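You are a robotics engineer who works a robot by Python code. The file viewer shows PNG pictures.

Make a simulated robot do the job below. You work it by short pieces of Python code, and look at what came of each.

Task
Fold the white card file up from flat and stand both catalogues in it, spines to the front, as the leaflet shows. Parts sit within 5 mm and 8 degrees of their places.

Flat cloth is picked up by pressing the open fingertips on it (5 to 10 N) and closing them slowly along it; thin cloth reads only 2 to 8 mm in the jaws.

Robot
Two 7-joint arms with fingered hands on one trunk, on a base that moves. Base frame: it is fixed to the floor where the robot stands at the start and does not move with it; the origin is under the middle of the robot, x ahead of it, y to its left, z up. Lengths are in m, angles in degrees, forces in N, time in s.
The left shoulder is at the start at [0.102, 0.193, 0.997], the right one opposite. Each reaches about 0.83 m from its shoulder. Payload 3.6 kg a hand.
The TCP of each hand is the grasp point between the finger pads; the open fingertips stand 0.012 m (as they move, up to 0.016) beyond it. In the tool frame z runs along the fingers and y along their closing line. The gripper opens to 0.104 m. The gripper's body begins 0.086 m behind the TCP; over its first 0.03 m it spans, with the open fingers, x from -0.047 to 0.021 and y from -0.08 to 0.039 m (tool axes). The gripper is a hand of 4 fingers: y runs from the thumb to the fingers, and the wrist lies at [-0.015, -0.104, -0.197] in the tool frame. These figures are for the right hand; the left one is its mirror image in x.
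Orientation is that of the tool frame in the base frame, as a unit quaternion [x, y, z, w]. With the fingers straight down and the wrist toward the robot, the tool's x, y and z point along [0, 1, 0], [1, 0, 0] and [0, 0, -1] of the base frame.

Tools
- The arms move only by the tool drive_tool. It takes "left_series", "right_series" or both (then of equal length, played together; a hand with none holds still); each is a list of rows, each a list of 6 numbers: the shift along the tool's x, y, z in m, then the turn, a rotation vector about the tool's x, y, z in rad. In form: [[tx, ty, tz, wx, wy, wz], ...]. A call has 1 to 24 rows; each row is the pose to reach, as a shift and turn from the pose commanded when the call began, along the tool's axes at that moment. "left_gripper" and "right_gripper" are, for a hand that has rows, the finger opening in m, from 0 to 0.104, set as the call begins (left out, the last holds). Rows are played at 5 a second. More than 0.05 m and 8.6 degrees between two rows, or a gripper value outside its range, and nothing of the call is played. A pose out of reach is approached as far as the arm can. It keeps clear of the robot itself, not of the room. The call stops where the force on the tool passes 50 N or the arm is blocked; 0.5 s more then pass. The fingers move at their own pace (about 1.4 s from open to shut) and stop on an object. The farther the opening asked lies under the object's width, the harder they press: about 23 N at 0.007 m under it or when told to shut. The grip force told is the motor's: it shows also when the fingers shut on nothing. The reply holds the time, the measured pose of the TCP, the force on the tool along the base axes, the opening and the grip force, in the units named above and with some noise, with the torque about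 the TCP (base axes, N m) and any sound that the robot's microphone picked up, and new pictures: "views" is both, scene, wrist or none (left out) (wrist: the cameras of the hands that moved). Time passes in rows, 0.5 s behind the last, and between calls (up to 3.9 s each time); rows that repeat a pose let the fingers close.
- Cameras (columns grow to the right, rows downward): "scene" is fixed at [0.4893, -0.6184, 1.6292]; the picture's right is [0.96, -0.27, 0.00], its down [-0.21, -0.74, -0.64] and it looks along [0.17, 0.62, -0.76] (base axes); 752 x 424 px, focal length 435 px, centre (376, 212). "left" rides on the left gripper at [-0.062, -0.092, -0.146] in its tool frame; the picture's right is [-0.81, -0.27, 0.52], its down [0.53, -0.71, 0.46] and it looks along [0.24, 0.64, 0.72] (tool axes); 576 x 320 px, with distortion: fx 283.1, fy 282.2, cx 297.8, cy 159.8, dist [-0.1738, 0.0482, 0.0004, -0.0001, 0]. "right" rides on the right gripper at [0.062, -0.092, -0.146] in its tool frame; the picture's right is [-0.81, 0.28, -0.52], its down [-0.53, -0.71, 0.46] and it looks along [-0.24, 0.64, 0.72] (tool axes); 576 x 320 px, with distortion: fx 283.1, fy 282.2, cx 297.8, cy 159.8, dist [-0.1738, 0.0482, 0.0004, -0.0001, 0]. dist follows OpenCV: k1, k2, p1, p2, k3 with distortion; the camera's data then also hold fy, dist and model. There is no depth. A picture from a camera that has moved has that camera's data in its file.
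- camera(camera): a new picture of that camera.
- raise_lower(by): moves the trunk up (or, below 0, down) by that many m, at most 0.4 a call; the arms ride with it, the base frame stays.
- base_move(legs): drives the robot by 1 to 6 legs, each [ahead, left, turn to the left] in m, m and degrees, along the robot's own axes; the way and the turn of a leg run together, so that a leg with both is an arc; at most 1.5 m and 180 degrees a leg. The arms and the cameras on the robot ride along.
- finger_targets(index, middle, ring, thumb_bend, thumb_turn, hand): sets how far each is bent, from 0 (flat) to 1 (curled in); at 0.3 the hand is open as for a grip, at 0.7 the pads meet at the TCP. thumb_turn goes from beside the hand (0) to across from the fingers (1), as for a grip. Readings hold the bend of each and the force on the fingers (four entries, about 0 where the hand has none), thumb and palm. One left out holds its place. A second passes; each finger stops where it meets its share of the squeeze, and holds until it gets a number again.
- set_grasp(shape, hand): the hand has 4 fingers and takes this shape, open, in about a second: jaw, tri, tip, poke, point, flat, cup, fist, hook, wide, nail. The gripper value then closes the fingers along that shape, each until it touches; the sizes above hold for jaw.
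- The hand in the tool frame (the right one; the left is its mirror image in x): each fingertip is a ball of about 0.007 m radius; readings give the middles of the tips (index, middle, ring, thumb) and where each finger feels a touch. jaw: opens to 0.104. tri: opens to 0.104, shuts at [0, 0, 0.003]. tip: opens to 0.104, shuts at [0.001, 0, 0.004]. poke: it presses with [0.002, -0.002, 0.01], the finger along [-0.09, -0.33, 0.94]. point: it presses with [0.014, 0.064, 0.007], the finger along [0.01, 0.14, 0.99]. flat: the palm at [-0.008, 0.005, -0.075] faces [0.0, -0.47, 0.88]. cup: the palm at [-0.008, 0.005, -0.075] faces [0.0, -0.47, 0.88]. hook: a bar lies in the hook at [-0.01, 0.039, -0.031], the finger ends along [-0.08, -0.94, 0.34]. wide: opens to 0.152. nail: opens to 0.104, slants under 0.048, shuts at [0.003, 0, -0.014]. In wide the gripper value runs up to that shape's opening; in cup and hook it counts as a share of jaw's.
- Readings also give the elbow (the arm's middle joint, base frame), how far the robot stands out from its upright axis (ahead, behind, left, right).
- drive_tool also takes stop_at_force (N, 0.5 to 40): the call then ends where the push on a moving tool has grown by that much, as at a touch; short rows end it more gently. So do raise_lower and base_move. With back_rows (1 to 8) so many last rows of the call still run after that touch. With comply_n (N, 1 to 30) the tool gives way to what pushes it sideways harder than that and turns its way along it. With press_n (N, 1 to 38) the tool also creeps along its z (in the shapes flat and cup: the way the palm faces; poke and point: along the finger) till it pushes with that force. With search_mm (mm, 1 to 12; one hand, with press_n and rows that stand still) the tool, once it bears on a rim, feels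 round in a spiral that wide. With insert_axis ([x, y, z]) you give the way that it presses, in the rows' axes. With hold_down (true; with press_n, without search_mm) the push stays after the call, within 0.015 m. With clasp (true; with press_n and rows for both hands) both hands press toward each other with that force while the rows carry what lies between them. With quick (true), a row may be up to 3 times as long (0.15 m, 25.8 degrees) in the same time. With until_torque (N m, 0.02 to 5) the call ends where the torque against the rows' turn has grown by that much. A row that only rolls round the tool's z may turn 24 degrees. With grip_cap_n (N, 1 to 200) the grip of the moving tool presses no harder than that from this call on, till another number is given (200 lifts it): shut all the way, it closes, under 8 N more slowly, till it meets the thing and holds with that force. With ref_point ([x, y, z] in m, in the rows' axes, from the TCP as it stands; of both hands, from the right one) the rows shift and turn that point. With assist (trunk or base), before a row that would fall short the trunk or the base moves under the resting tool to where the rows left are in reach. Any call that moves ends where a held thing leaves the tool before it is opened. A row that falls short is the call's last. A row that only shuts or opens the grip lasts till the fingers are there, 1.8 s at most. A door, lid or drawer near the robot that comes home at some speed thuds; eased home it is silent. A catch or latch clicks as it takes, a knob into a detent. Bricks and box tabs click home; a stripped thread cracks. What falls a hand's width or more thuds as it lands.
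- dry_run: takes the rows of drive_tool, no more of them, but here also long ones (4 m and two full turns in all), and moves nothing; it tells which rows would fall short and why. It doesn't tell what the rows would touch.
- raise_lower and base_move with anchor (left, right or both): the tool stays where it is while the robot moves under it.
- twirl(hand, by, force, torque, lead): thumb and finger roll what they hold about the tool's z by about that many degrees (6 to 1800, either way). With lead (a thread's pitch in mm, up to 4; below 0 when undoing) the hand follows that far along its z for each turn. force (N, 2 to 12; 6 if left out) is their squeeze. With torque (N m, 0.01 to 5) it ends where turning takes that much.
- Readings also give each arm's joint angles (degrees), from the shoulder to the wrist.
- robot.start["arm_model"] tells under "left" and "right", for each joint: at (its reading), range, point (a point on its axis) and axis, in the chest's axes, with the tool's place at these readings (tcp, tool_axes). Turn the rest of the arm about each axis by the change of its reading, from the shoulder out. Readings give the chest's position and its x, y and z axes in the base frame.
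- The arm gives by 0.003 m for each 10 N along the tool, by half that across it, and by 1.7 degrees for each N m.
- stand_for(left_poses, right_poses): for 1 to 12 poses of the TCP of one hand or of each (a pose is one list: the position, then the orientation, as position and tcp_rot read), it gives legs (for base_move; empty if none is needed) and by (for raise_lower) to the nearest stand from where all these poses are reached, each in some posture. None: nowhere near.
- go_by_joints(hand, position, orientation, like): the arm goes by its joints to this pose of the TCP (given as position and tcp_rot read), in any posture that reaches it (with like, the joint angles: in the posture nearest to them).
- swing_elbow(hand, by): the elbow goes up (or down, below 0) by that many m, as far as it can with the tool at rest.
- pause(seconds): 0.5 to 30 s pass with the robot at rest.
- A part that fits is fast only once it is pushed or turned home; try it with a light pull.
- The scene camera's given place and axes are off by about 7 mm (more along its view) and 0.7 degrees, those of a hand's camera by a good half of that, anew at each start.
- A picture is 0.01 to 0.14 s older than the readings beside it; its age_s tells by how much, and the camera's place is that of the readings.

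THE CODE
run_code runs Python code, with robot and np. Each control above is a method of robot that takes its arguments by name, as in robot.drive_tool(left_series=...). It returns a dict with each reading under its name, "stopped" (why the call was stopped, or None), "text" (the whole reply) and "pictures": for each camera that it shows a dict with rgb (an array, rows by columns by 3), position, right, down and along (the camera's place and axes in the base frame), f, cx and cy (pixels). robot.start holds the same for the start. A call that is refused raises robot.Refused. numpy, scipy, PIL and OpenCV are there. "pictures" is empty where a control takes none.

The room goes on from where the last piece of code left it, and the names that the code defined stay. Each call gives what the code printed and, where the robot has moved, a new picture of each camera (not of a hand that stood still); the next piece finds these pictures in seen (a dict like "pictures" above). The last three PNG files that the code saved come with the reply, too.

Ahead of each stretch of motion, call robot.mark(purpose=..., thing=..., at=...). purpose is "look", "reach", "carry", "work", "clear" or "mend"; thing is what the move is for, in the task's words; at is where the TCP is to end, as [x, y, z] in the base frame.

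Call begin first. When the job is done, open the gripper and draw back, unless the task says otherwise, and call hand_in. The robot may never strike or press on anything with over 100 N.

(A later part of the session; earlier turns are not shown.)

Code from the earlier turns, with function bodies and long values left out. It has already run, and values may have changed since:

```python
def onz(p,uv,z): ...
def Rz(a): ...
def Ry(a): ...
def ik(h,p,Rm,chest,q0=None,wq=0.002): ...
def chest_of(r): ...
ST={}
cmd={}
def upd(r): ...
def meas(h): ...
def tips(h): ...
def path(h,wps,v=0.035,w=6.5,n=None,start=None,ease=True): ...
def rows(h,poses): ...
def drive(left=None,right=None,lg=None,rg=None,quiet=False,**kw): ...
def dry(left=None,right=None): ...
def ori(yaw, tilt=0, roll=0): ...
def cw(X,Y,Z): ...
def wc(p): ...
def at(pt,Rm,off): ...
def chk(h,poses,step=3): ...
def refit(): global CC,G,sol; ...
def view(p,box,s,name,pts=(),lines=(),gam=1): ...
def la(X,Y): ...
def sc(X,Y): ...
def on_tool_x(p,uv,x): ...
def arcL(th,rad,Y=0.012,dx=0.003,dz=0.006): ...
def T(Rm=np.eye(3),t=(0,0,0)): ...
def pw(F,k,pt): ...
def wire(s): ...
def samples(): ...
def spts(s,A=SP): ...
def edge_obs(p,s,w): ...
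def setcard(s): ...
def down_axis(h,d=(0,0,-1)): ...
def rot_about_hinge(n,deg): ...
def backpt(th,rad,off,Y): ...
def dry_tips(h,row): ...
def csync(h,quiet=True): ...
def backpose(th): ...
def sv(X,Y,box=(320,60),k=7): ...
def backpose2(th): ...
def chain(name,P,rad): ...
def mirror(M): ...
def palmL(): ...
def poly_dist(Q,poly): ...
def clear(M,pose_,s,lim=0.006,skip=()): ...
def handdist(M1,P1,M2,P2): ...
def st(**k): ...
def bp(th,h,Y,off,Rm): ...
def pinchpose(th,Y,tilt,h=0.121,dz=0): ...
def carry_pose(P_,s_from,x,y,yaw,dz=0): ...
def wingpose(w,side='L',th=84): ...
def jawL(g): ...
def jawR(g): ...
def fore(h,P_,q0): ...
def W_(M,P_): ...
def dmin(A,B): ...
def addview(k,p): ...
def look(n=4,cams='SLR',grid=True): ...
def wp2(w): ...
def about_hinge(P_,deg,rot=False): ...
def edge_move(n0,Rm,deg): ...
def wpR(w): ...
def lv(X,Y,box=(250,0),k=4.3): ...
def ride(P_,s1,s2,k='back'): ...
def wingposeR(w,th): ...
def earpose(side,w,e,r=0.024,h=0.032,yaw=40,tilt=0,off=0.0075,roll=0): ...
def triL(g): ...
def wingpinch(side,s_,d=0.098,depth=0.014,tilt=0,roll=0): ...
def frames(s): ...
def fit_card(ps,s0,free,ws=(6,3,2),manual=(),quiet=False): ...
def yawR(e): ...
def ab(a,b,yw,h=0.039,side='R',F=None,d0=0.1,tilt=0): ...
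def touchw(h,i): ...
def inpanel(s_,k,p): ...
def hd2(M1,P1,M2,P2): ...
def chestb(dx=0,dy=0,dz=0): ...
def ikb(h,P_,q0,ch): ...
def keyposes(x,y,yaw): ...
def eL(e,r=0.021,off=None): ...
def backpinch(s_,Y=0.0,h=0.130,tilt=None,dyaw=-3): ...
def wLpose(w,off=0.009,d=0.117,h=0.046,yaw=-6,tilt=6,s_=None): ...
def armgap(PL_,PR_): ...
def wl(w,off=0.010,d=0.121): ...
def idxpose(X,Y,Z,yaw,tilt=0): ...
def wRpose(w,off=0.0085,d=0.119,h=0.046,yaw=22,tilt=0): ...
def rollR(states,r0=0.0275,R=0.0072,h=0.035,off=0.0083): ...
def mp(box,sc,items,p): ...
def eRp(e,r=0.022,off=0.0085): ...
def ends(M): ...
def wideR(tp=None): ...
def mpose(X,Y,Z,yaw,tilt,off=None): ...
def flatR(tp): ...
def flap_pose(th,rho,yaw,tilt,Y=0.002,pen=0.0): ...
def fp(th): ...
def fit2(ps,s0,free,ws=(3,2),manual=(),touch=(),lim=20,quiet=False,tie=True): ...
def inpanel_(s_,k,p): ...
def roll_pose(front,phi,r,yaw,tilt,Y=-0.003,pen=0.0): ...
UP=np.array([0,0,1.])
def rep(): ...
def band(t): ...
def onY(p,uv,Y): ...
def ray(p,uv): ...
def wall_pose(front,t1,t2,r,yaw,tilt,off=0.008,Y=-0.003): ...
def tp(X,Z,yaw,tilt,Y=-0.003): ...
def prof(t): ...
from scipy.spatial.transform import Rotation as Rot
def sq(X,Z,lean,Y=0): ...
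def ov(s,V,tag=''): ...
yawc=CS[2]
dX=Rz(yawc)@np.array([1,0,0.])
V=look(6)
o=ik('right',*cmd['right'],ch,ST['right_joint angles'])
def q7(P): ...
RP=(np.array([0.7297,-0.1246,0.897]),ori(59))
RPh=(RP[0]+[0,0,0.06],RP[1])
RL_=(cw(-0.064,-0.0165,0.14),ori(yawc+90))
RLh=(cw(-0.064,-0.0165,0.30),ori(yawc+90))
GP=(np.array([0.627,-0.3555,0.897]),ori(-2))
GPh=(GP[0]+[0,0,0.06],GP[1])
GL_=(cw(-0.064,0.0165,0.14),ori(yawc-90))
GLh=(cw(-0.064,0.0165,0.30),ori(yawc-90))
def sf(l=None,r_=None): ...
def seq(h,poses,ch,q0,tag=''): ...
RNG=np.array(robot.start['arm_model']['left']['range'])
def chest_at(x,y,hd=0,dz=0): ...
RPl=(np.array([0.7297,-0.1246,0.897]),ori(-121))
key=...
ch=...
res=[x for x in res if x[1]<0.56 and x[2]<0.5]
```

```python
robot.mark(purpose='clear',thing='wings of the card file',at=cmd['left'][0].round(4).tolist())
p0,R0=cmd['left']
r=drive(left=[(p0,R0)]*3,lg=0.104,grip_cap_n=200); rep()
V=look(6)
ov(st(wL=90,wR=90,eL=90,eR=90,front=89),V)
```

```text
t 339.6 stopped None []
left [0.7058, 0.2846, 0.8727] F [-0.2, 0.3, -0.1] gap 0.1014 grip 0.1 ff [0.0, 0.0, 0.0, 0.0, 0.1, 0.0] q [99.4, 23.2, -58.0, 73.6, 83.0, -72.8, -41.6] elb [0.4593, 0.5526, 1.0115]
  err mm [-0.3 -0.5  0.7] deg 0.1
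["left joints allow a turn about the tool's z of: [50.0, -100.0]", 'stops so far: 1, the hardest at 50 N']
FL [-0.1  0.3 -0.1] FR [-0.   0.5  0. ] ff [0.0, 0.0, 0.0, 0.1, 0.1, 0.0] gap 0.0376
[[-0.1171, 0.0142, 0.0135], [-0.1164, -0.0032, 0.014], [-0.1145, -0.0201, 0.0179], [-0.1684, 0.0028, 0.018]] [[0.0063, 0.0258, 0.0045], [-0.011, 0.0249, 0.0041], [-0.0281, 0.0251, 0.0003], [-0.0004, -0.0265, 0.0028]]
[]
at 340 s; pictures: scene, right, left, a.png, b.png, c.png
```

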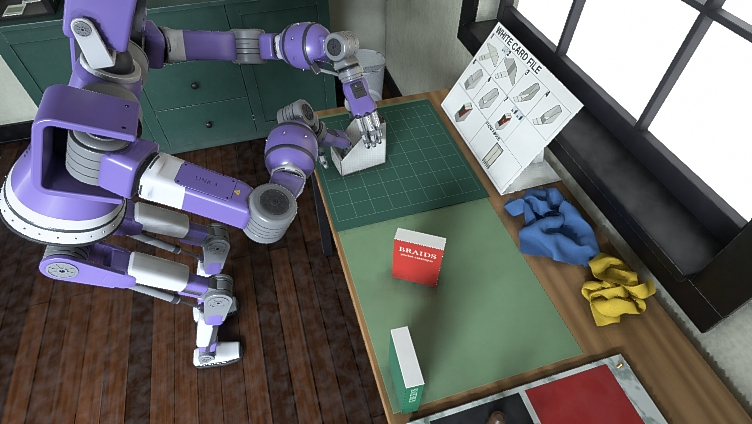

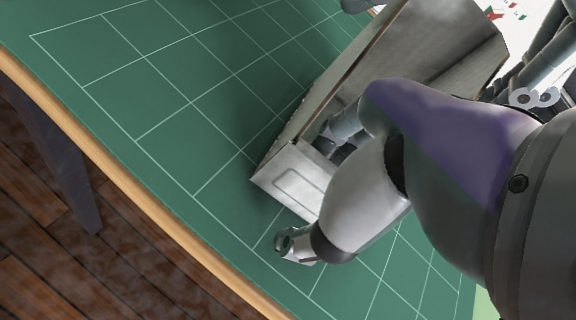

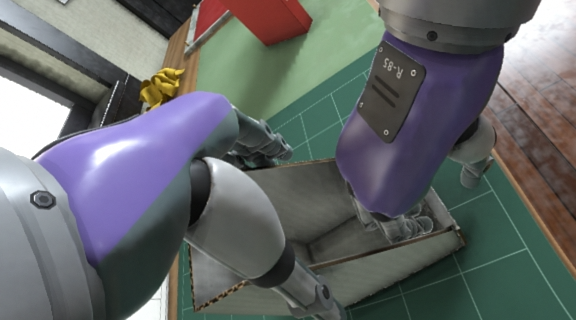

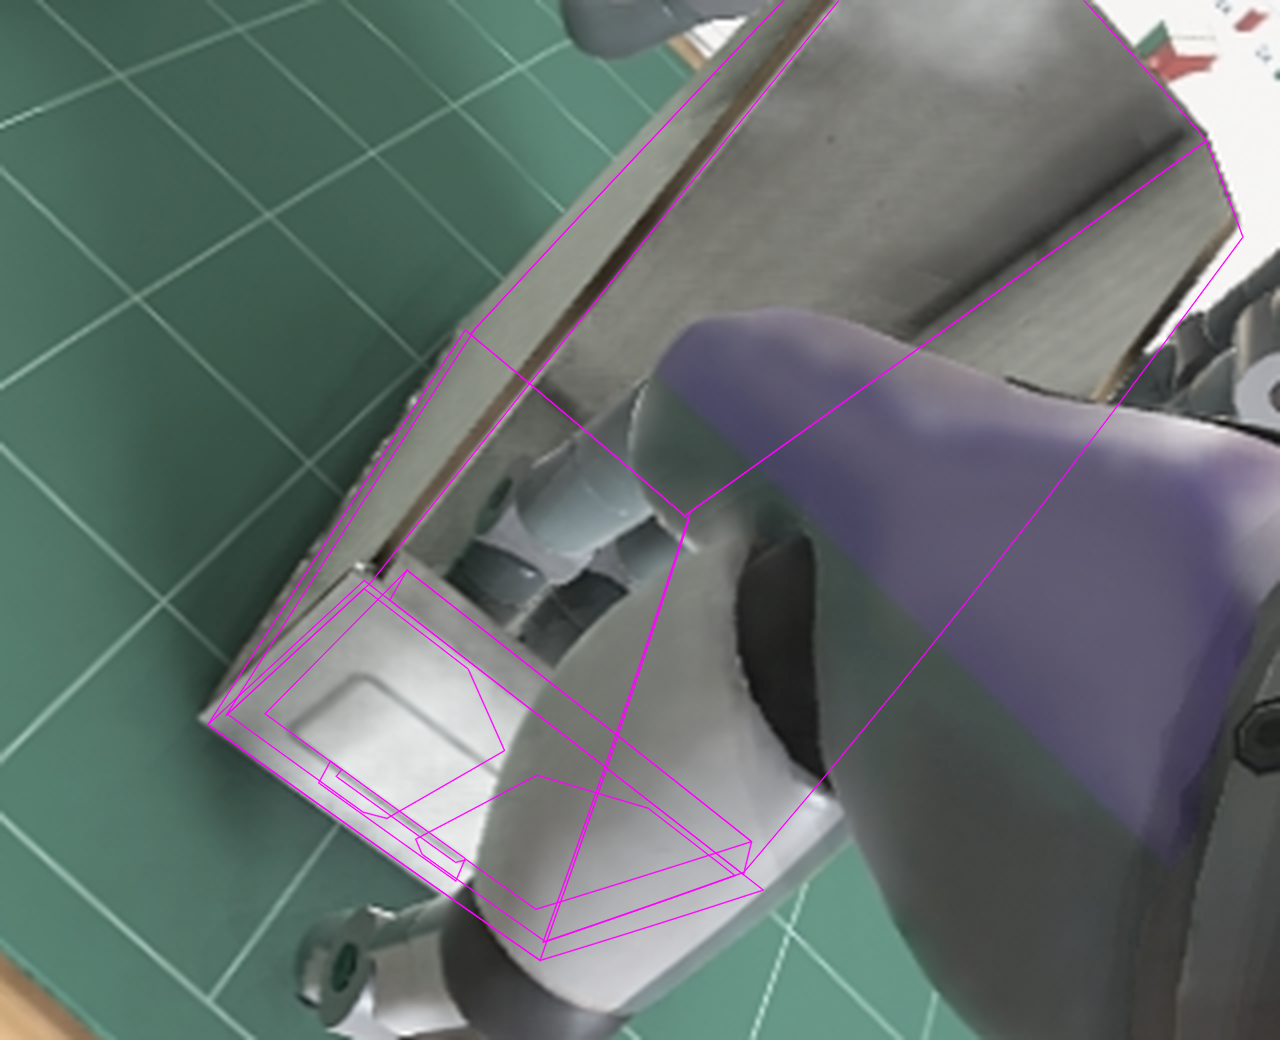

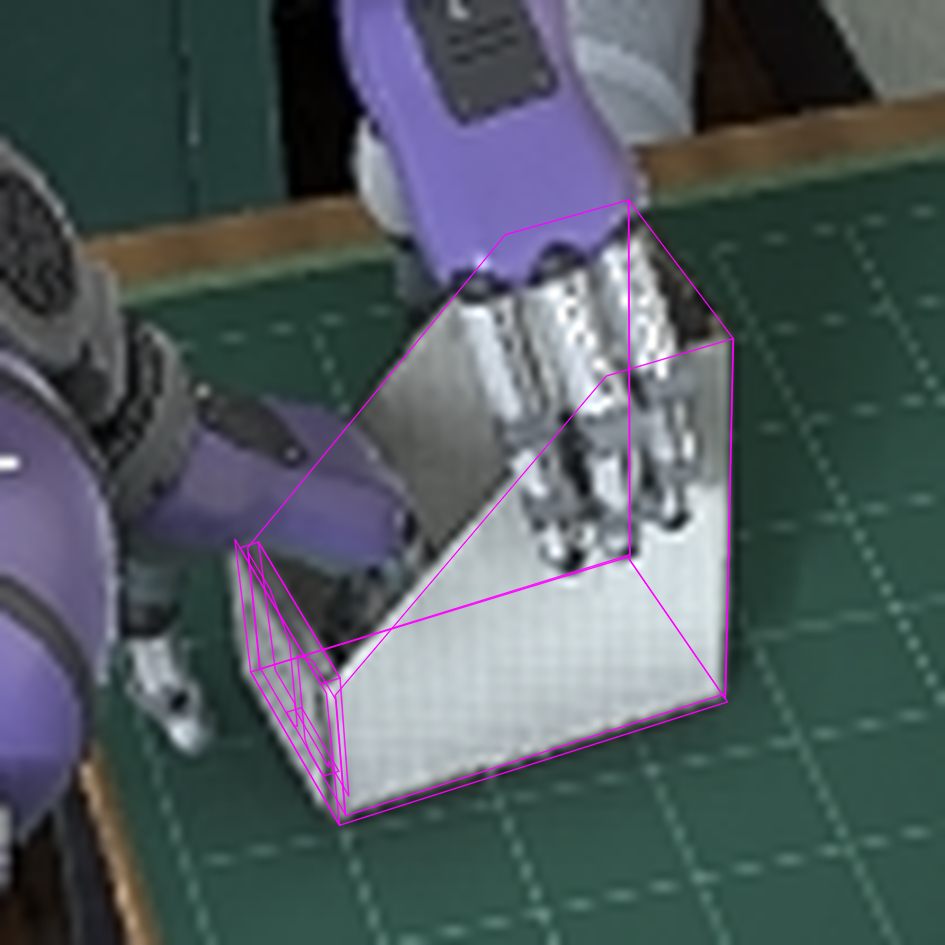

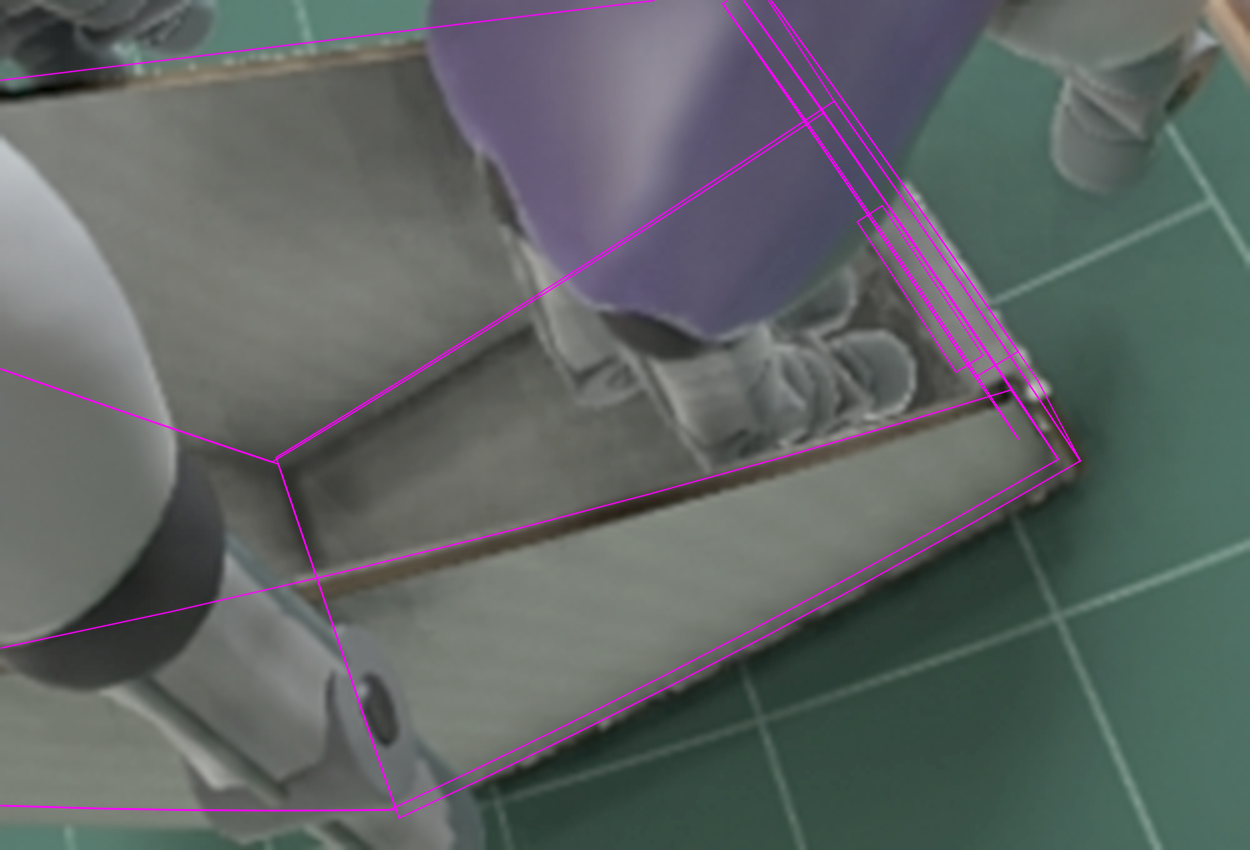

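```python
b=ST['robot x, y, heading']; B1=(0.18,-0.05,-15.0)
def from_stand(P,B):
    Rr=Rz(b[2]-B[2]); return (np.array([b[0],b[1],0])+Rr@(P[0]-np.array([B[0],B[1],0])),Rr@P[1])
LH=from_stand((RPl[0]+[0,0,0.065],RPl[1]),B1); print(LH[0])
pr0,Rr0=cmd['right']; pl0,Rl0=cmd['left']
RPK=(np.array([b[0]+0.37,b[1]-0.39,0.85]),ori(-15,30))
wr=[(pr0+dX*0.002+UP*0.04,Rr0),(pr0+UP*0.08-dX*0.002,Rr0),(np.array([0.555,0.20,0.885]),ori(8,10)),RPK]
ppR=path('right',wr,v=0.04)
wl=[(pl0+UP*0.04,Rl0),(pl0+UP*0.082+dX*0.002,ori(yawc-91,0)),LH]
ppL=path('left',wl,n=len(ppR))
print(len(ppR),len(ppL)); chk('right',ppR,2); chk('left',ppL,4)
print([armgap(a,c) for a,c in zip(ppL,ppR)])
s90=st(wL=90,wR=90,eL=90,eR=90,front=89)
print([clear(jawR(0.037),c,s90,0.004) for c in ppR[:6]])
print([clear(jawL(0.104),c,s90,0.006) for c in ppL[::2]])
dry(left=ppL,right=ppR)
```

```text
[0.64259904 0.32885424 0.962     ]
16 16
right 0 [0.626 0.276 0.81 ] [  95.   24.  -76.  105. -143.   82. -118.] 0.0 elb [ 0.44 -0.03  0.98] wr [0.54 0.24 1.01]
right 2 [0.622 0.275 0.866] [ 100.   24.  -72.  109. -137.   88. -118.] 0.0 elb [ 0.46 -0.03  1.01] wr [0.53 0.24 1.07]
right 4 [0.576 0.23  0.883] [ 101.   32.  -70.  120. -130.   96. -112.] 0.0 elb [ 0.44 -0.07  1.02] wr [0.5  0.2  1.09]
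right 6 [0.538 0.165 0.885] [  98.   43.  -66.  129. -123.   98. -110.] 0.0 elb [ 0.41 -0.13  1.02] wr [0.48 0.14 1.1 ]
right 8 [0.508 0.098 0.884] [  96.   57.  -62.  134. -116.   96. -111.] 0.0 elb [ 0.35 -0.18  1.04] wr [0.47 0.08 1.1 ]
right 10 [0.485 0.028 0.879] [  92.   72.  -60.  135. -109.   90. -116.] 0.0 elb [ 0.29 -0.22  1.07] wr [0.46 0.01 1.1 ]
right 12 [ 0.469 -0.041  0.87 ] [  90.   84.  -60.  130. -103.   83. -125.] 0.0 elb [ 0.23 -0.24  1.09] wr [ 0.46 -0.06  1.09]
right 14 [ 0.463 -0.103  0.857] [  88.   91.  -62.  122.  -99.   78. -134.] 0.0 elb [ 0.2  -0.24  1.11] wr [ 0.46 -0.12  1.08]
right 15 [ 0.462 -0.13   0.85 ] [  87.   92.  -63.  117.  -97.   77. -138.] 0.0 elb [ 0.2  -0.24  1.11] wr [ 0.47 -0.15  1.07]
left 0 [0.706 0.285 0.882] [100.  23. -58.  74.  83. -74. -41.] 0.0 elb [0.46 0.55 1.02] wr [0.69 0.39 1.08]
left 4 [0.707 0.285 0.937] [106.  21. -56.  70.  87. -80. -40.] 0.0 elb [0.47 0.55 1.05] wr [0.7  0.39 1.14]
left 8 [0.701 0.29  0.958] [110.  19. -55.  63.  93. -87. -49.] 0.0 elb [0.48 0.53 1.06] wr [0.71 0.4  1.16]
left 12 [0.67  0.311 0.962] [108.  23. -53.  68.  97. -94. -55.] 0.0 elb [0.47 0.55 1.06] wr [0.7  0.41 1.16]
left 15 [0.643 0.329 0.962] [106.  26. -52.  75. 101. -97. -58.] 0.0 elb [0.46 0.57 1.05] wr [0.69 0.42 1.16]
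[60, 54, 52, 67, 101, 135, 162, 192, 225, 258, 294, 331, 365, 392, 418, 444]
[{}, {}, {}, {}, {}, {}]
[{}, {}, {}, {}, {}, {}, {}, {}]
every row is in reach
left fingertips at the last pose, as now bent (base frame): [[0.621, 0.275, 0.959], [0.637, 0.269, 0.958], [0.653, 0.264, 0.962], [0.659, 0.386, 0.961]]
right fingertips at the last pose, as now bent (base frame): [[0.482, -0.13, 0.834], [0.478, -0.146, 0.834], [0.475, -0.163, 0.838], [0.439, -0.124, 0.861]]
at 340 s; pictures: scene
```

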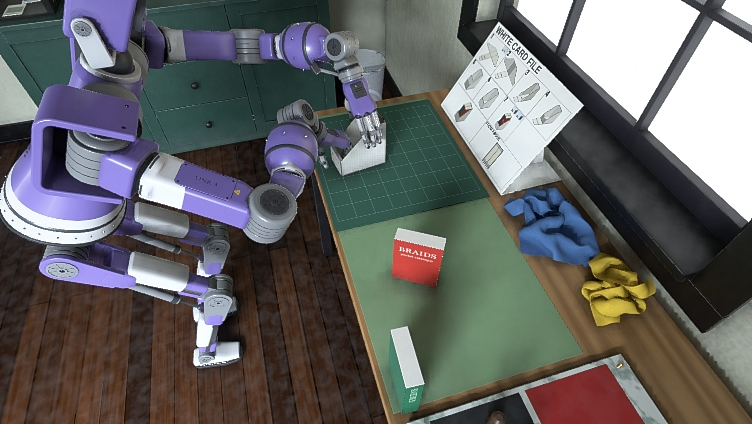

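```python
RPK=(np.array([b[0]+0.39,b[1]-0.39,0.83]),ori(-15,-25))
wr=[(pr0+dX*0.002+UP*0.04,Rr0),(pr0+UP*0.08-dX*0.002,Rr0),(np.array([0.565,0.19,0.875]),ori(8,-5)),RPK]
ppR=path('right',wr,v=0.04)
ppL=path('left',wl,n=len(ppR))
print(len(ppR),len(ppL)); chk('right',ppR,2)
print([armgap(a,c) for a,c in zip(ppL,ppR)])
print([clear(jawR(0.037),c,s90,0.004) for c in ppR[:6]])
dry(left=ppL,right=ppR)
def to_stand(p,B): return np.array([B[0],B[1],0])+Rz(B[2]-b[2])@(np.array(p)-np.array([b[0],b[1],0]))
for f in (0.25,0.5,0.75,1):
    Bf=(b[0]+(B1[0]-b[0])*f,b[1]+(B1[1]-b[1])*f,B1[2]*f); print(f,to_stand(RPK[0],Bf).round(3),to_stand(LH[0],Bf).round(3))
```

```text
15 15
right 0 [0.626 0.276 0.811] [  95.   24.  -76.  105. -143.   82. -118.] 0.0 elb [ 0.44 -0.03  0.98] wr [0.54 0.24 1.01]
right 2 [0.621 0.275 0.866] [ 100.   24.  -73.  110. -138.   88. -117.] 0.0 elb [ 0.45 -0.04  1.01] wr [0.53 0.24 1.07]
right 4 [0.577 0.214 0.874] [  96.   37.  -72.  129. -144.   92. -109.] 0.0 elb [ 0.42 -0.1   1.  ] wr [0.47 0.18 1.07]
right 6 [0.545 0.141 0.874] [  91.   53.  -71.  143. -151.   91. -104.] 0.0 elb [ 0.36 -0.16  1.01] wr [0.41 0.12 1.05]
right 7 [0.531 0.104 0.872] [  85.   59.  -66.  144. -152.   89. -106.] 13.8 elb [ 0.33 -0.19  1.01] wr [0.41 0.09 1.05]
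right 8 [0.518 0.067 0.869] [  86.   69.  -70.  144. -152.   80. -104.] 29.0 elb [ 0.3  -0.21  1.04] wr [0.41 0.05 1.04]
right 9 [0.507 0.03  0.865] [  83.   80.  -70.  144. -155.   68. -102.] 37.5 elb [ 0.25 -0.23  1.07] wr [0.4  0.01 1.03]
right 10 [ 0.498 -0.006  0.859] [ 153.   92. -147.  144. -164.   55.  -98.] 37.7 elb [ 0.19 -0.24  1.09] wr [ 0.37 -0.03  1.01]
right 11 [ 0.491 -0.04   0.852] [ 155.  110. -147.  144. -164.   51. -113.] 30.7 elb [ 0.11 -0.23  1.04] wr [ 0.35 -0.06  1.  ]
right 12 [ 0.486 -0.073  0.845] [ 158.  124. -147.  144. -164.   49. -125.] 18.8 elb [ 0.06 -0.2   1.  ] wr [ 0.32 -0.08  0.99]
right 13 [ 0.483 -0.103  0.838] [ 162.  136. -147.  144. -164.   49. -136.] 5.7 elb [ 0.03 -0.16  0.96] wr [ 0.31 -0.09  0.98]
right 14 [ 0.482 -0.13   0.83 ] [ 165.  142. -147.  141. -164.   46. -142.] 0.0 elb [ 0.02 -0.14  0.93] wr [ 0.31 -0.1   0.96]
[60, 54, 56, 88, 139, 181, 218, 255, 292, 330, 366, 400, 432, 463, 491]
[{}, {}, {}, {}, {}, {}]
right hand would fall short: row 8, 9, 10, 11, 12, 13, 14, 15 (row 8: joint 4 at its end (1 is at the shoulder); short by 0.026 m and 3.0 degrees; another posture of the arm reaches the last pose; with assist the robot looks for a place from which the rows are in reach)
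left fingertips at the last pose, as now bent (base frame): [[0.621, 0.275, 0.959], [0.637, 0.269, 0.958], [0.653, 0.264, 0.962], [0.659, 0.386, 0.961]]
right fingertips at the last pose, as now bent (base frame): [[0.507, -0.131, 0.837], [0.502, -0.147, 0.837], [0.496, -0.163, 0.841], [0.46, -0.124, 0.817]]
0.25 [ 0.479 -0.232  0.83 ] [0.668 0.216 0.962]
0.5 [ 0.473 -0.332  0.83 ] [0.691 0.103 0.962]
0.75 [ 0.465 -0.431  0.83 ] [ 0.711 -0.011  0.962]
1 [ 0.457 -0.527  0.83 ] [ 0.73  -0.125  0.962]
at 340 s; pictures: scene
```

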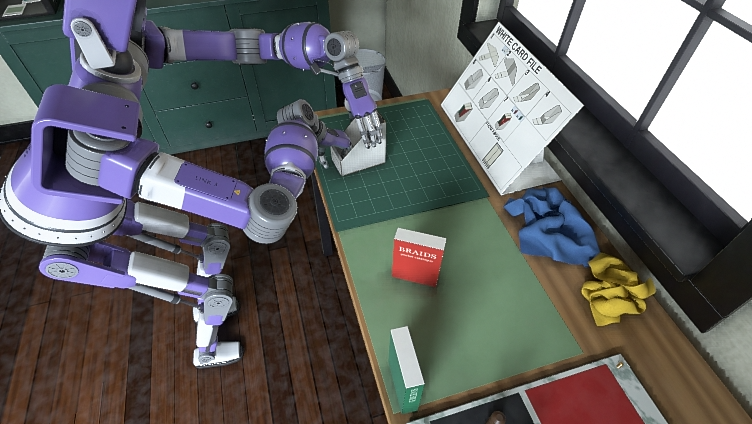

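```python
RPK=(np.array([b[0]+0.37,b[1]-0.45,0.79]),ori(-12,5))
wr=[(pr0+dX*0.002+UP*0.04,Rr0),(pr0+UP*0.08-dX*0.002,Rr0),(np.array([0.565,0.17,0.868]),ori(8,5)),(np.array([0.51,0.0,0.835]),ori(-2,6)),RPK]
ppR=path('right',wr,v=0.042)
ppL=path('left',wl,n=len(ppR))
print(len(ppR),len(ppL)); chk('right',ppR,2)
print([armgap(a,c) for a,c in zip(ppL,ppR)])
print([clear(jawR(0.037),c,s90,0.004) for c in ppR[:6]])
dry(left=ppL,right=ppR)
for f in (0.25,0.5,0.75,1):
    Bf=(b[0]+(B1[0]-b[0])*f,b[1]+(B1[1]-b[1])*f,B1[2]*f); print(f,to_stand(RPK[0],Bf).round(3),to_stand(LH[0],Bf).round(3))
# dense check of both carries from the planned stand
chB=chest_at(*B1)
def dense(h,wps,start,ch,q0,step=2):
    pp=path(h,wps,start=start,v=0.045,w=7.5); q=np.array(q0,float)
    for i,P in enumerate(pp):
        q,e,J=ik(h,P[0],P[1],ch,q)
        if i%step==0 or i==len(pp)-1 or e>0.5: print(i,np.round(P[0],3),np.round(q),round(float(e),1),'elb',J[3].round(2),'reach',round(float(np.linalg.norm(J[5]-J[1])),3))
    return q
q=dense('left',key[1:5],key[0],chB,[106,26,-52,75,101,-97,-58])
q=dense('left',[(cw(-0.064,-0.0165,0.2),ori(yawc-90)),key[5],key[6]],key[4],chB,q,3)
q=dense('left',key[7:],key[6],chB,q)
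```

```text
16 16
right 0 [0.626 0.276 0.812] [  95.   24.  -76.  105. -143.   82. -118.] 0.0 elb [ 0.44 -0.03  0.98] wr [0.54 0.24 1.01]
right 2 [0.62  0.274 0.866] [ 100.   24.  -72.  109. -137.   89. -117.] 0.0 elb [ 0.45 -0.04  1.01] wr [0.53 0.24 1.07]
right 4 [0.582 0.206 0.868] [  97.   37.  -70.  123. -135.   92. -113.] 0.0 elb [ 0.42 -0.1   1.01] wr [0.5  0.18 1.07]
right 6 [0.548 0.125 0.864] [  93.   53.  -67.  133. -132.   89. -112.] 0.0 elb [ 0.37 -0.17  1.02] wr [0.46 0.1  1.07]
right 8 [0.523 0.045 0.846] [  88.   71.  -67.  138. -132.   78. -114.] 0.0 elb [ 0.29 -0.22  1.05] wr [0.44 0.03 1.05]
right 10 [ 0.501 -0.033  0.828] [  83.   88.  -69.  137. -132.   63. -116.] 0.0 elb [ 0.22 -0.24  1.1 ] wr [ 0.42 -0.04  1.03]
right 12 [ 0.482 -0.104  0.812] [  80.   99.  -74.  132. -132.   48. -120.] 0.0 elb [ 0.17 -0.24  1.13] wr [ 0.4  -0.11  1.02]
right 14 [ 0.468 -0.165  0.797] [  78.  105.  -78.  126. -130.   37. -123.] 0.0 elb [ 0.14 -0.24  1.15] wr [ 0.38 -0.16  1.  ]
right 15 [ 0.462 -0.19   0.79 ] [  77.  106.  -79.  122. -129.   32. -126.] 0.0 elb [ 0.14 -0.24  1.16] wr [ 0.37 -0.19  1.  ]
[60, 52, 54, 81, 129, 173, 209, 248, 289, 328, 369, 409, 446, 480, 508, 532]
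[{}, {}, {}, {}, {}, {}]
every row is in reach
left fingertips at the last pose, as now bent (base frame): [[0.621, 0.275, 0.959], [0.637, 0.269, 0.958], [0.653, 0.264, 0.962], [0.659, 0.386, 0.961]]
right fingertips at the last pose, as now bent (base frame): [[0.487, -0.189, 0.784], [0.484, -0.206, 0.784], [0.48, -0.223, 0.788], [0.436, -0.185, 0.79]]
0.25 [ 0.455 -0.29   0.79 ] [0.668 0.216 0.962]
0.5 [ 0.445 -0.389  0.79 ] [0.691 0.103 0.962]
0.75 [ 0.434 -0.486  0.79 ] [ 0.711 -0.011  0.962]
1 [ 0.422 -0.58   0.79 ] [ 0.73  -0.125  0.962]
0 [ 0.73  -0.125  0.909] [101.  27. -54.  76.  98. -93. -61.] 0.0 elb [0.61 0.16 1.02] reach 0.509
2 [ 0.73  -0.116  0.926] [102.  29. -53.  78.  99. -93. -58.] 0.0 elb [0.61 0.17 1.03] reach 0.504
4 [ 0.73  -0.08   1.013] [ 109.   33.  -49.   79.  104. -100.  -52.] 0.0 elb [0.61 0.19 1.07] reach 0.499
6 [ 0.727 -0.01   1.035] [ 108.   44.  -45.   86.  107. -101.  -46.] 0.0 elb [0.59 0.25 1.08] reach 0.478
8 [0.718 0.106 1.051] [ 105.   60.  -39.   90.  113. -104.  -48.] 0.0 elb [0.54 0.33 1.08] reach 0.467
10 [0.709 0.215 1.061] [ 102.   74.  -36.   85.  116. -107.  -54.] 0.0 elb [0.49 0.37 1.1 ] reach 0.483
12 [0.705 0.267 1.064] [ 100.   81.  -35.   82.  117. -105.  -55.] 0.0 elb [0.46 0.39 1.11] reach 0.492
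14 [0.705 0.268 1.027] [ 94.  86. -39.  85. 120. -96. -59.] 0.0 elb [0.44 0.4  1.11] reach 0.481
16 [0.705 0.268 0.944] [ 84.  91. -48.  89. 125. -80. -69.] 0.0 elb [0.42 0.41 1.12] reach 0.469
17 [0.705 0.268 0.904] [ 81.  91. -52.  89. 126. -74. -73.] 0.0 elb [0.42 0.41 1.12] reach 0.468
0 [0.705 0.268 0.941] [ 84.  91. -48.  89. 125. -80. -69.] 0.0 elb [0.42 0.41 1.12] reach 0.468
3 [0.702 0.245 0.964] [ 86.  94. -47.  97. 123. -74. -55.] 0.0 elb [0.4  0.42 1.13] reach 0.441
6 [0.687 0.123 0.964] [ 87.  88. -45. 121. 100. -63. -10.] 0.0 elb [0.43 0.41 1.11] reach 0.347
9 [ 0.663 -0.07   0.961] [113.  53. -70. 131.  65. -80.  52.] 0.0 elb [0.57 0.29 1.09] reach 0.302
12 [ 0.64  -0.251  0.957] [121.  14. -82. 109.  55. -95.  84.] 0.0 elb [0.62 0.08 1.11] reach 0.395
15 [ 0.628 -0.346  0.95 ] [ 123.   -9.  -85.   84.   54. -100.   95.] 0.0 elb [ 0.59 -0.04  1.12] reach 0.485
18 [ 0.627 -0.356  0.897] [118. -12. -89.  79.  50. -99. 101.] 0.0 elb [ 0.58 -0.05  1.09] reach 0.5
0 [ 0.627 -0.339  0.922] [ 120.   -8.  -87.   85.   52. -101.  100.] 0.0 elb [ 0.59 -0.03  1.11] reach 0.481
2 [ 0.627 -0.298  0.973] [ 125.   -0.  -82.   97.   57. -104.   97.] 0.0 elb [0.61 0.01 1.13] reach 0.443
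4 [ 0.628 -0.241  0.997] [ 126.   12.  -78.  110.   60. -104.   91.] 0.0 elb [0.62 0.07 1.14] reach 0.392
6 [ 0.635 -0.156  1.015] [125.  30. -72. 124.  66. -99.  79.] 0.0 elb [0.62 0.17 1.14] reach 0.333
8 [ 0.647 -0.05   1.032] [122.  54. -64. 132.  77. -89.  56.] 0.0 elb [0.57 0.29 1.13] reach 0.298
10 [0.663 0.065 1.045] [118.  78. -57. 128.  94. -79.  22.] 0.0 elb [0.48 0.38 1.12] reach 0.317
12 [0.679 0.172 1.055] [116.  90. -57. 113. 111. -79. -14.] 0.0 elb [0.42 0.41 1.13] reach 0.38
14 [0.692 0.252 1.061] [116.  91. -57.  95. 119. -90. -40.] 0.0 elb [0.41 0.41 1.13] reach 0.448
16 [0.699 0.295 1.064] [ 117.   87.  -56.   81.  120. -101.  -56.] 0.0 elb [0.43 0.4  1.12] reach 0.494
18 [0.7   0.301 1.052] [ 116.   86.  -57.   79.  120. -103.  -62.] 0.0 elb [0.44 0.4  1.12] reach 0.501
20 [0.7   0.301 0.981] [109.  91. -65.  84. 124. -90. -70.] 0.0 elb [0.41 0.41 1.12] reach 0.487
22 [0.7   0.301 0.904] [102.  93. -73.  85. 127. -78. -78.] 0.0 elb [0.41 0.41 1.12] reach 0.482
at 340 s; pictures: scene
```

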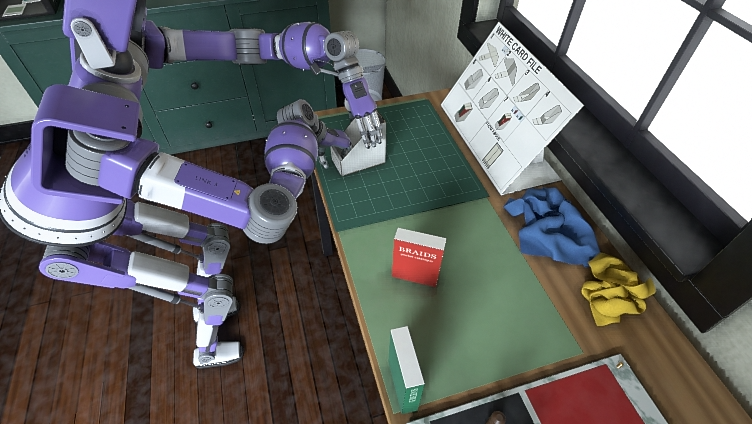

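```python
robot.mark(purpose='clear',thing='card file',at=RPK[0].round(4).tolist())
r=drive(left=ppL,right=ppR); rep()
V=look(6)
s90=st(wL=90,wR=90,eL=90,eR=90,front=89)
w=wire(s90)
view(V['S'],(305,95,410,190),9,'/tmp/b.png',lines=w,gam=1.0)
view(V['L'],(0,0,576,320),2.2,'/tmp/c.png',gam=0.8)
```

```text
t 343.2 stopped None []
left [0.643, 0.3294, 0.9625] F [-0.4, 0.7, 0.1] gap 0.1013 grip 0.1 ff [0.0, 0.0, 0.0, 0.0, 0.0, 0.1] q [106.9, 27.0, -53.4, 74.9, 101.5, -96.0, -58.2] elb [0.4603, 0.5723, 1.0547]
right [0.4617, -0.1905, 0.7886] F [-0.2, 0.8, -0.6] gap 0.0376 grip 0.0 ff [0.0, 0.1, 0.0, 0.1, 0.0, 0.1] q [73.2, 106.2, -75.9, 121.9, -129.8, 31.5, -124.1] elb [0.1413, -0.2404, 1.1623]
  err mm [0.4 0.5 0.5] deg 0.3
  err mm [-0.5 -0.1 -1.4] deg 0.1
["left joints allow a turn about the tool's z of: [90.0, -240.0]", "right joints allow a turn about the tool's z of: [330.0, -10.0]", 'stops so far: 1, the hardest at 50 N']
FL [-0.3  0.8  0.1] FR [-0.1  0.8 -0.6] ff [0.0, 0.1, 0.0, 0.1, 0.0, 0.1] gap 0.0376
[[-0.3526, -0.4329, 0.0173], [-0.3597, -0.4487, 0.0178], [-0.3654, -0.4648, 0.0216], [-0.4034, -0.4202, 0.0236]] [[0.0063, 0.0258, 0.0045], [-0.011, 0.0249, 0.0041], [-0.0281, 0.0251, 0.0003], [-0.0004, -0.0265, 0.0028]]
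[]
at 343 s; pictures: scene, right, left, b.png, c.png
```

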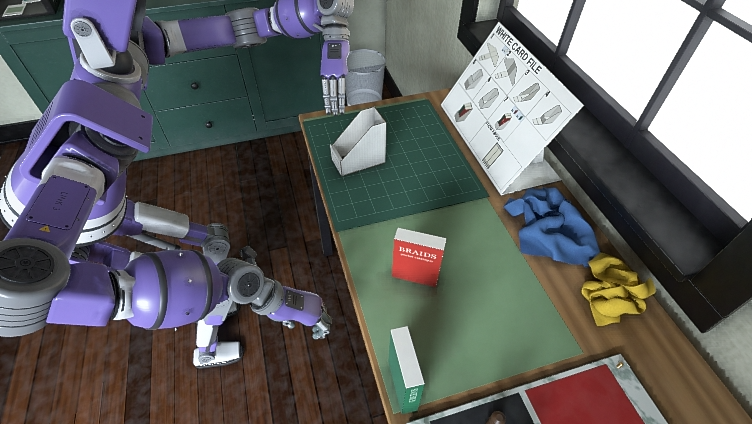

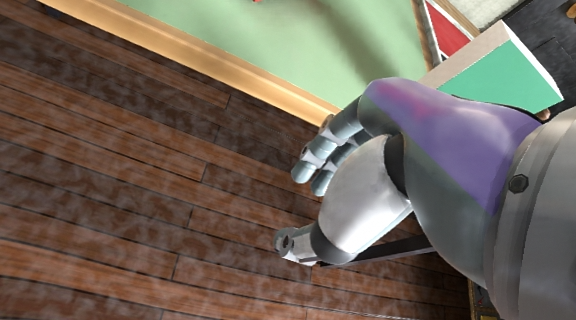

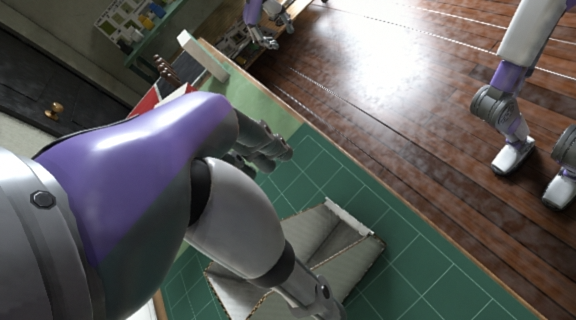

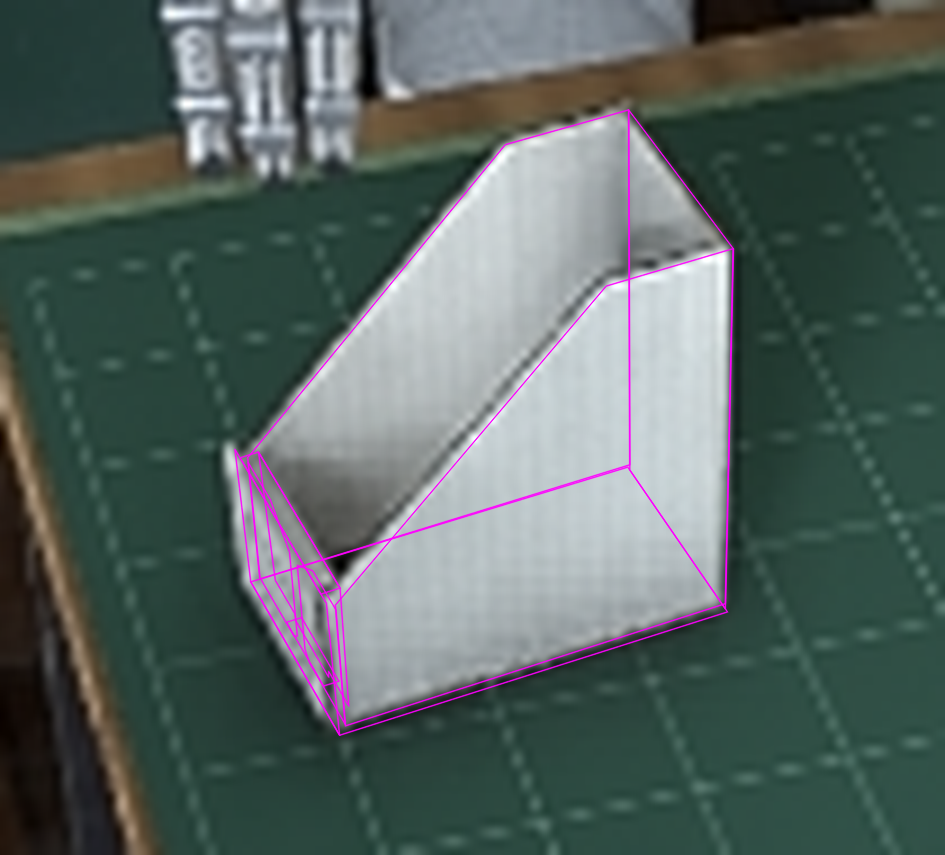

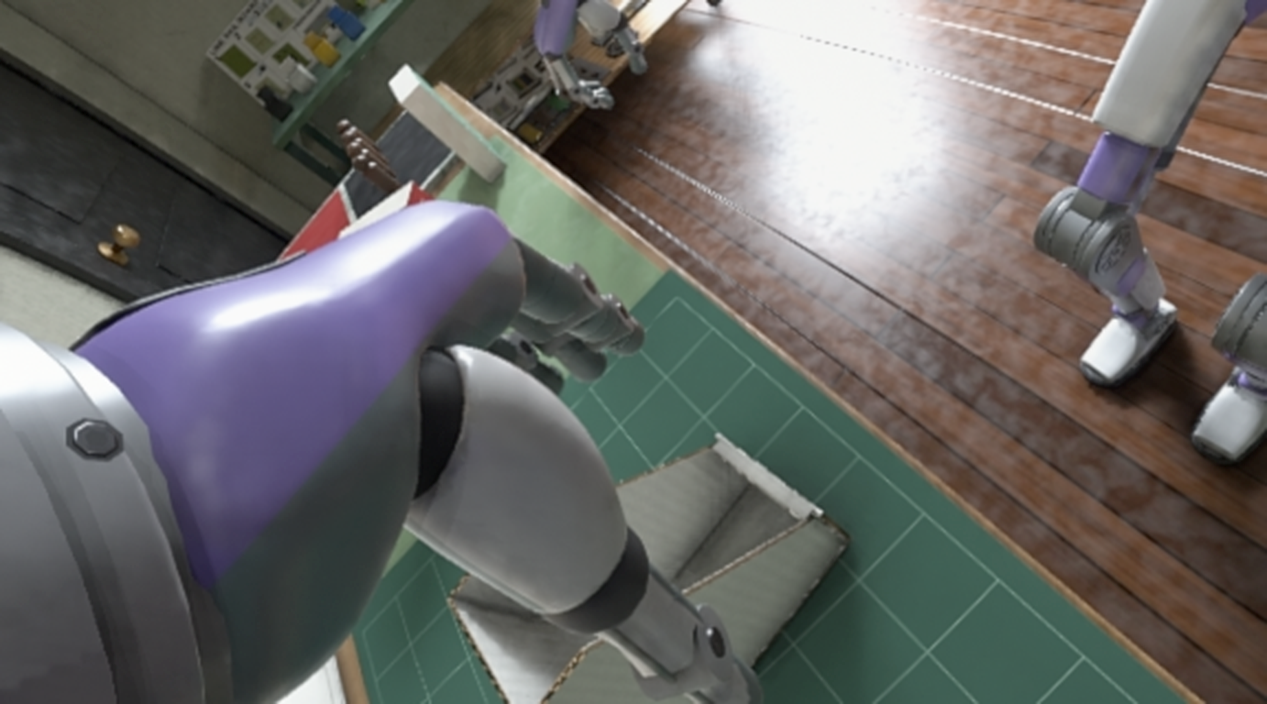

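```python
V=look(10)
view(V['L'],(195,180,405,320),6,'/tmp/c.png',gam=0.8)
view(V['L'],(305,185,395,265),12,'/tmp/a.png',gam=0.8)
view(V['S'],(320,100,400,185),11,'/tmp/b.png',gam=1.0)
```

```text
at 343 s; pictures: c.png, a.png, b.png
```

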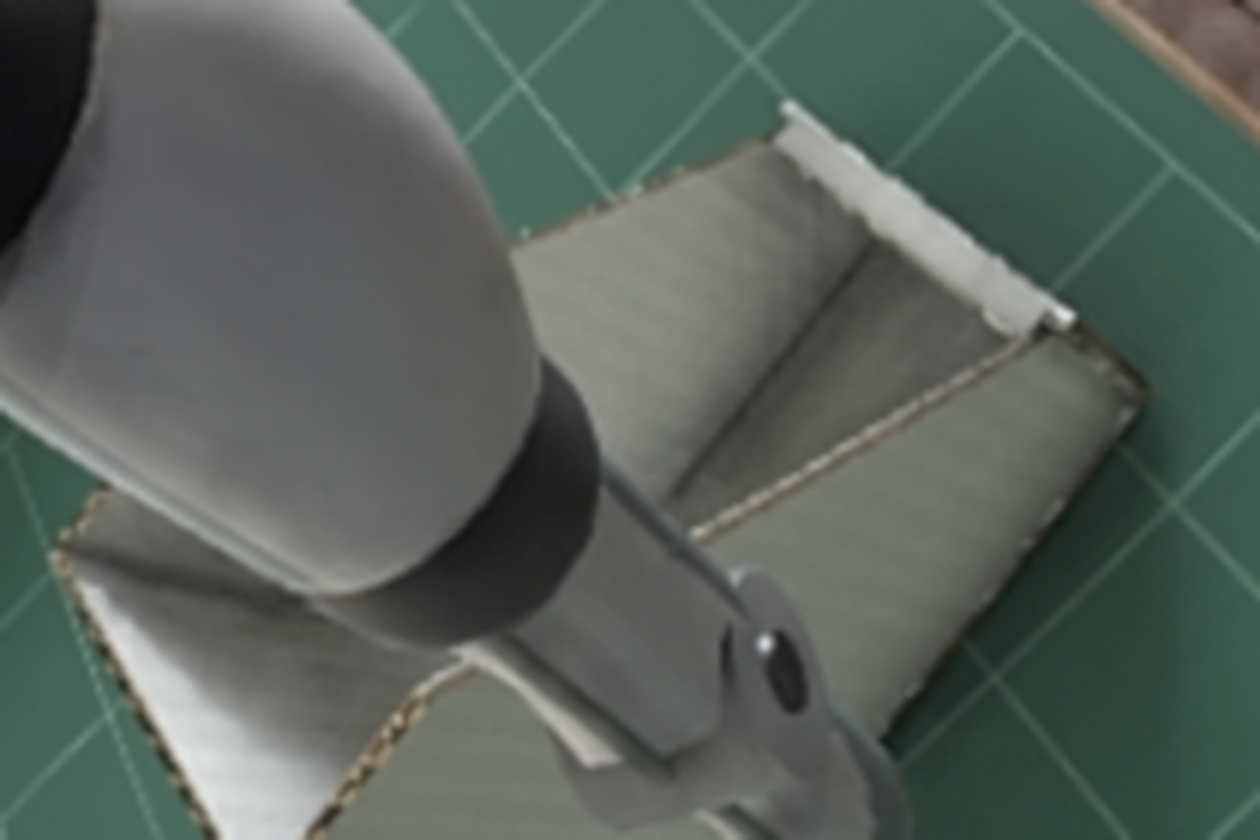

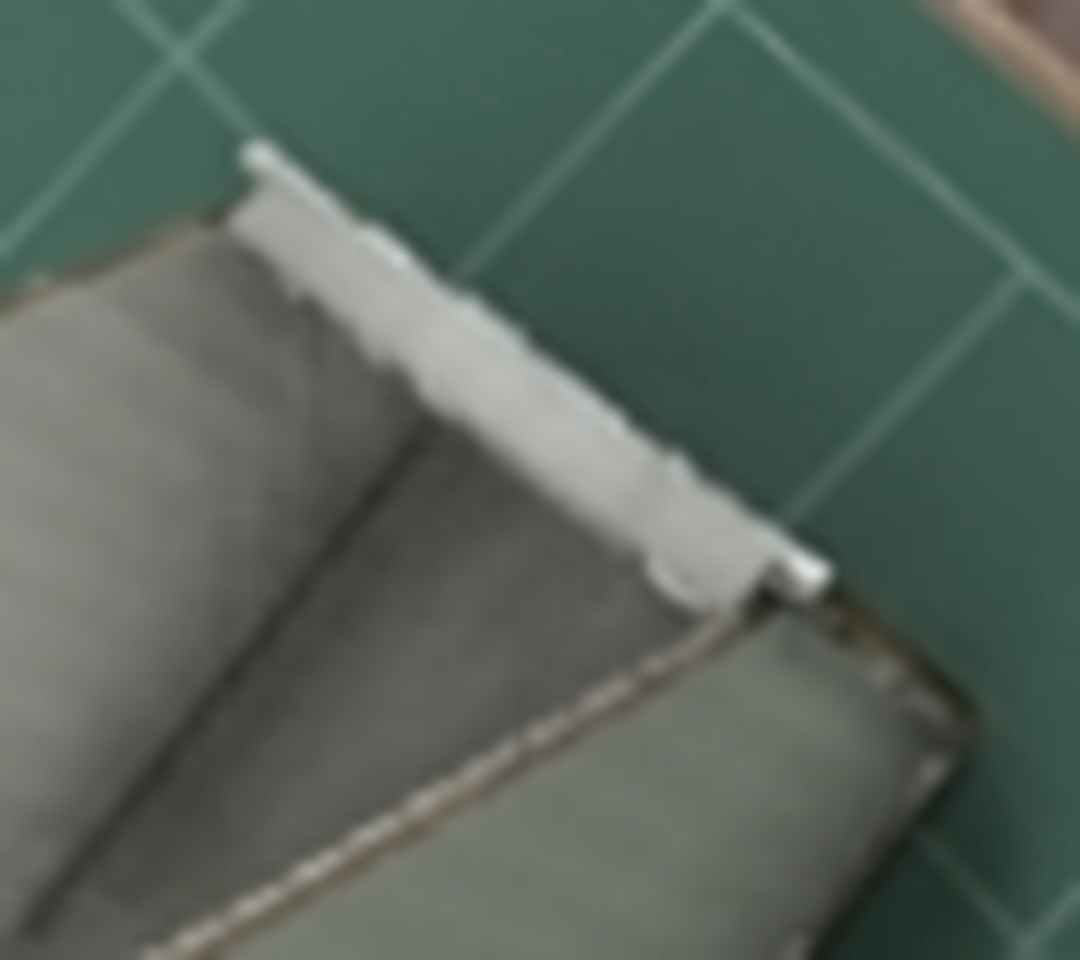

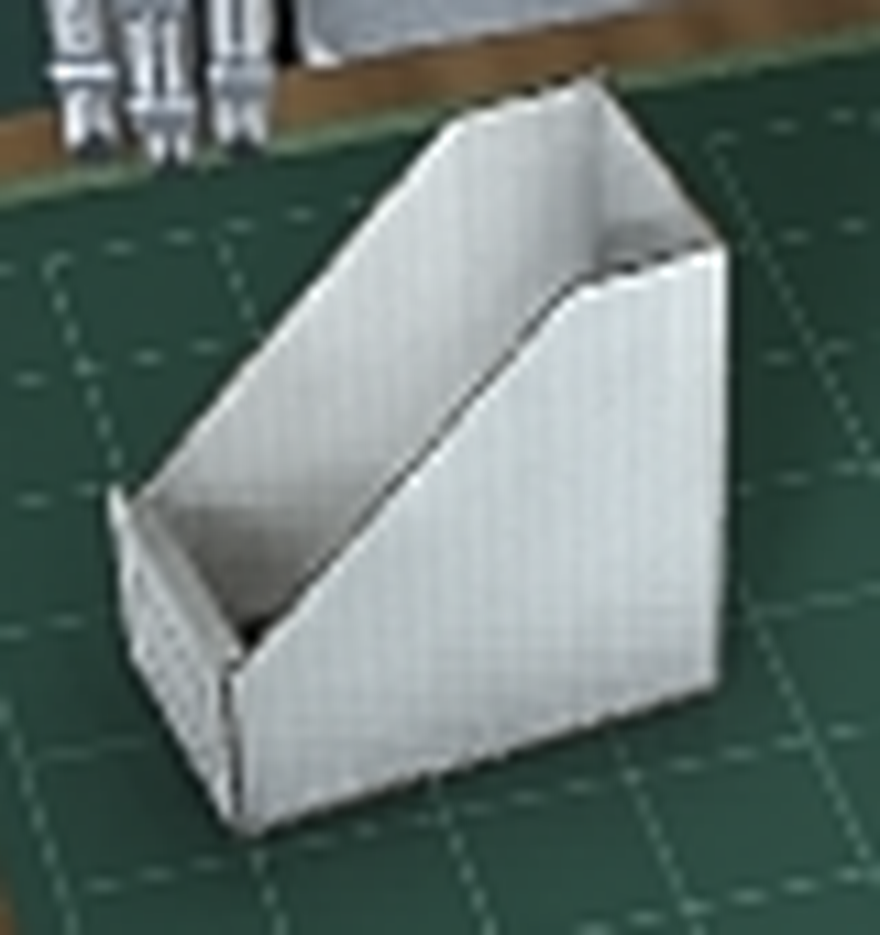

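```python
man=mp((195,180),6,[('back',(0.1448,-0.0368),(58,553)),('wL',(0.1448,0.041),(425,692)),('floor',(-0.1344,0.0384),(1147,395))],V['L'])
man+=mp((305,185),12,[('front',(-0.0566,-0.0384),(250,146)),('front',(-0.0566,0.0384),(820,580)),('wL',(0.0539,0.1317),(770,595)),('wR',(0.0539,-0.1317),(232,208))],V['L'])
man+=mp((320,100),11,[('back',(0.1448,-0.0368),(720,243)),('back',(0.1448,0.0368),(593,78)),('wR',(0.1448,-0.041),(577,288)),('wL',(0.1448,0.041),(452,122)),('wR',(0.0539,-0.1317),(238,668)),('wR',(0.0023,-0.1317),(245,828)),('front',(-0.0566,0.0384),(114,488)),('wR',(0.0023,0),(716,685))],V['S'])
s2=fit2([],s90,['x','y','yaw','back','wL','wR','front'],manual=man,tie=False)
print(np.round(s2,4)); w=wire(s2)
view(V['L'],(195,180,405,320),6,'/tmp/c.png',gam=0.8,lines=w)
view(V['S'],(320,100,400,185),11,'/tmp/b.png',gam=1.0,lines=w)
CS=s2.copy(); setcard(CS); yawc=CS[2]
dX=Rz(yawc)@np.array([1,0,0.]); dY=Rz(yawc)@np.array([0,1,0.])
V343=V
def boxlines(c,yaw,L=0.105,T=0.031,H=0.146,R=None):
    R=Rz(yaw) if R is None else R
    P=[np.array(c)+R@np.array([a*L/2,b_*T/2,-h*H]) for h in (0,1) for a,b_ in ((-1,-1),(1,-1),(1,1),(-1,1))]
    return [(P[i],P[j]) for i,j in ((0,1),(1,2),(2,3),(3,0),(4,5),(5,6),(6,7),(7,4),(0,4),(1,5),(2,6),(3,7))]
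RED=(np.array([0.7297,-0.1246,0.908]),-31.0); GRN=(np.array([0.627,-0.3555,0.908]),88.0)
print(type(w[0]),len(w[0]))
view(V['R'],(400,0,576,140),6,'/tmp/a.png',lines=boxlines(*GRN))
```

```text
fit {'x': 0.7654, 'y': 0.2958, 'yaw': 8.8, 'back': 90.0, 'wL': 91.2, 'wR': 91.3, 'front': 88.7} [] med 0.38
[7.65400e-01 2.95800e-01 8.80690e+00 9.00117e+01 9.11554e+01 9.12690e+01
 9.00000e+01 9.00000e+01 8.86952e+01 9.00000e+01 9.00000e+01 3.40000e-03
 0.00000e+00 0.00000e+00]
<class 'list'> 5
at 343 s; pictures: c.png, b.png, a.png
```

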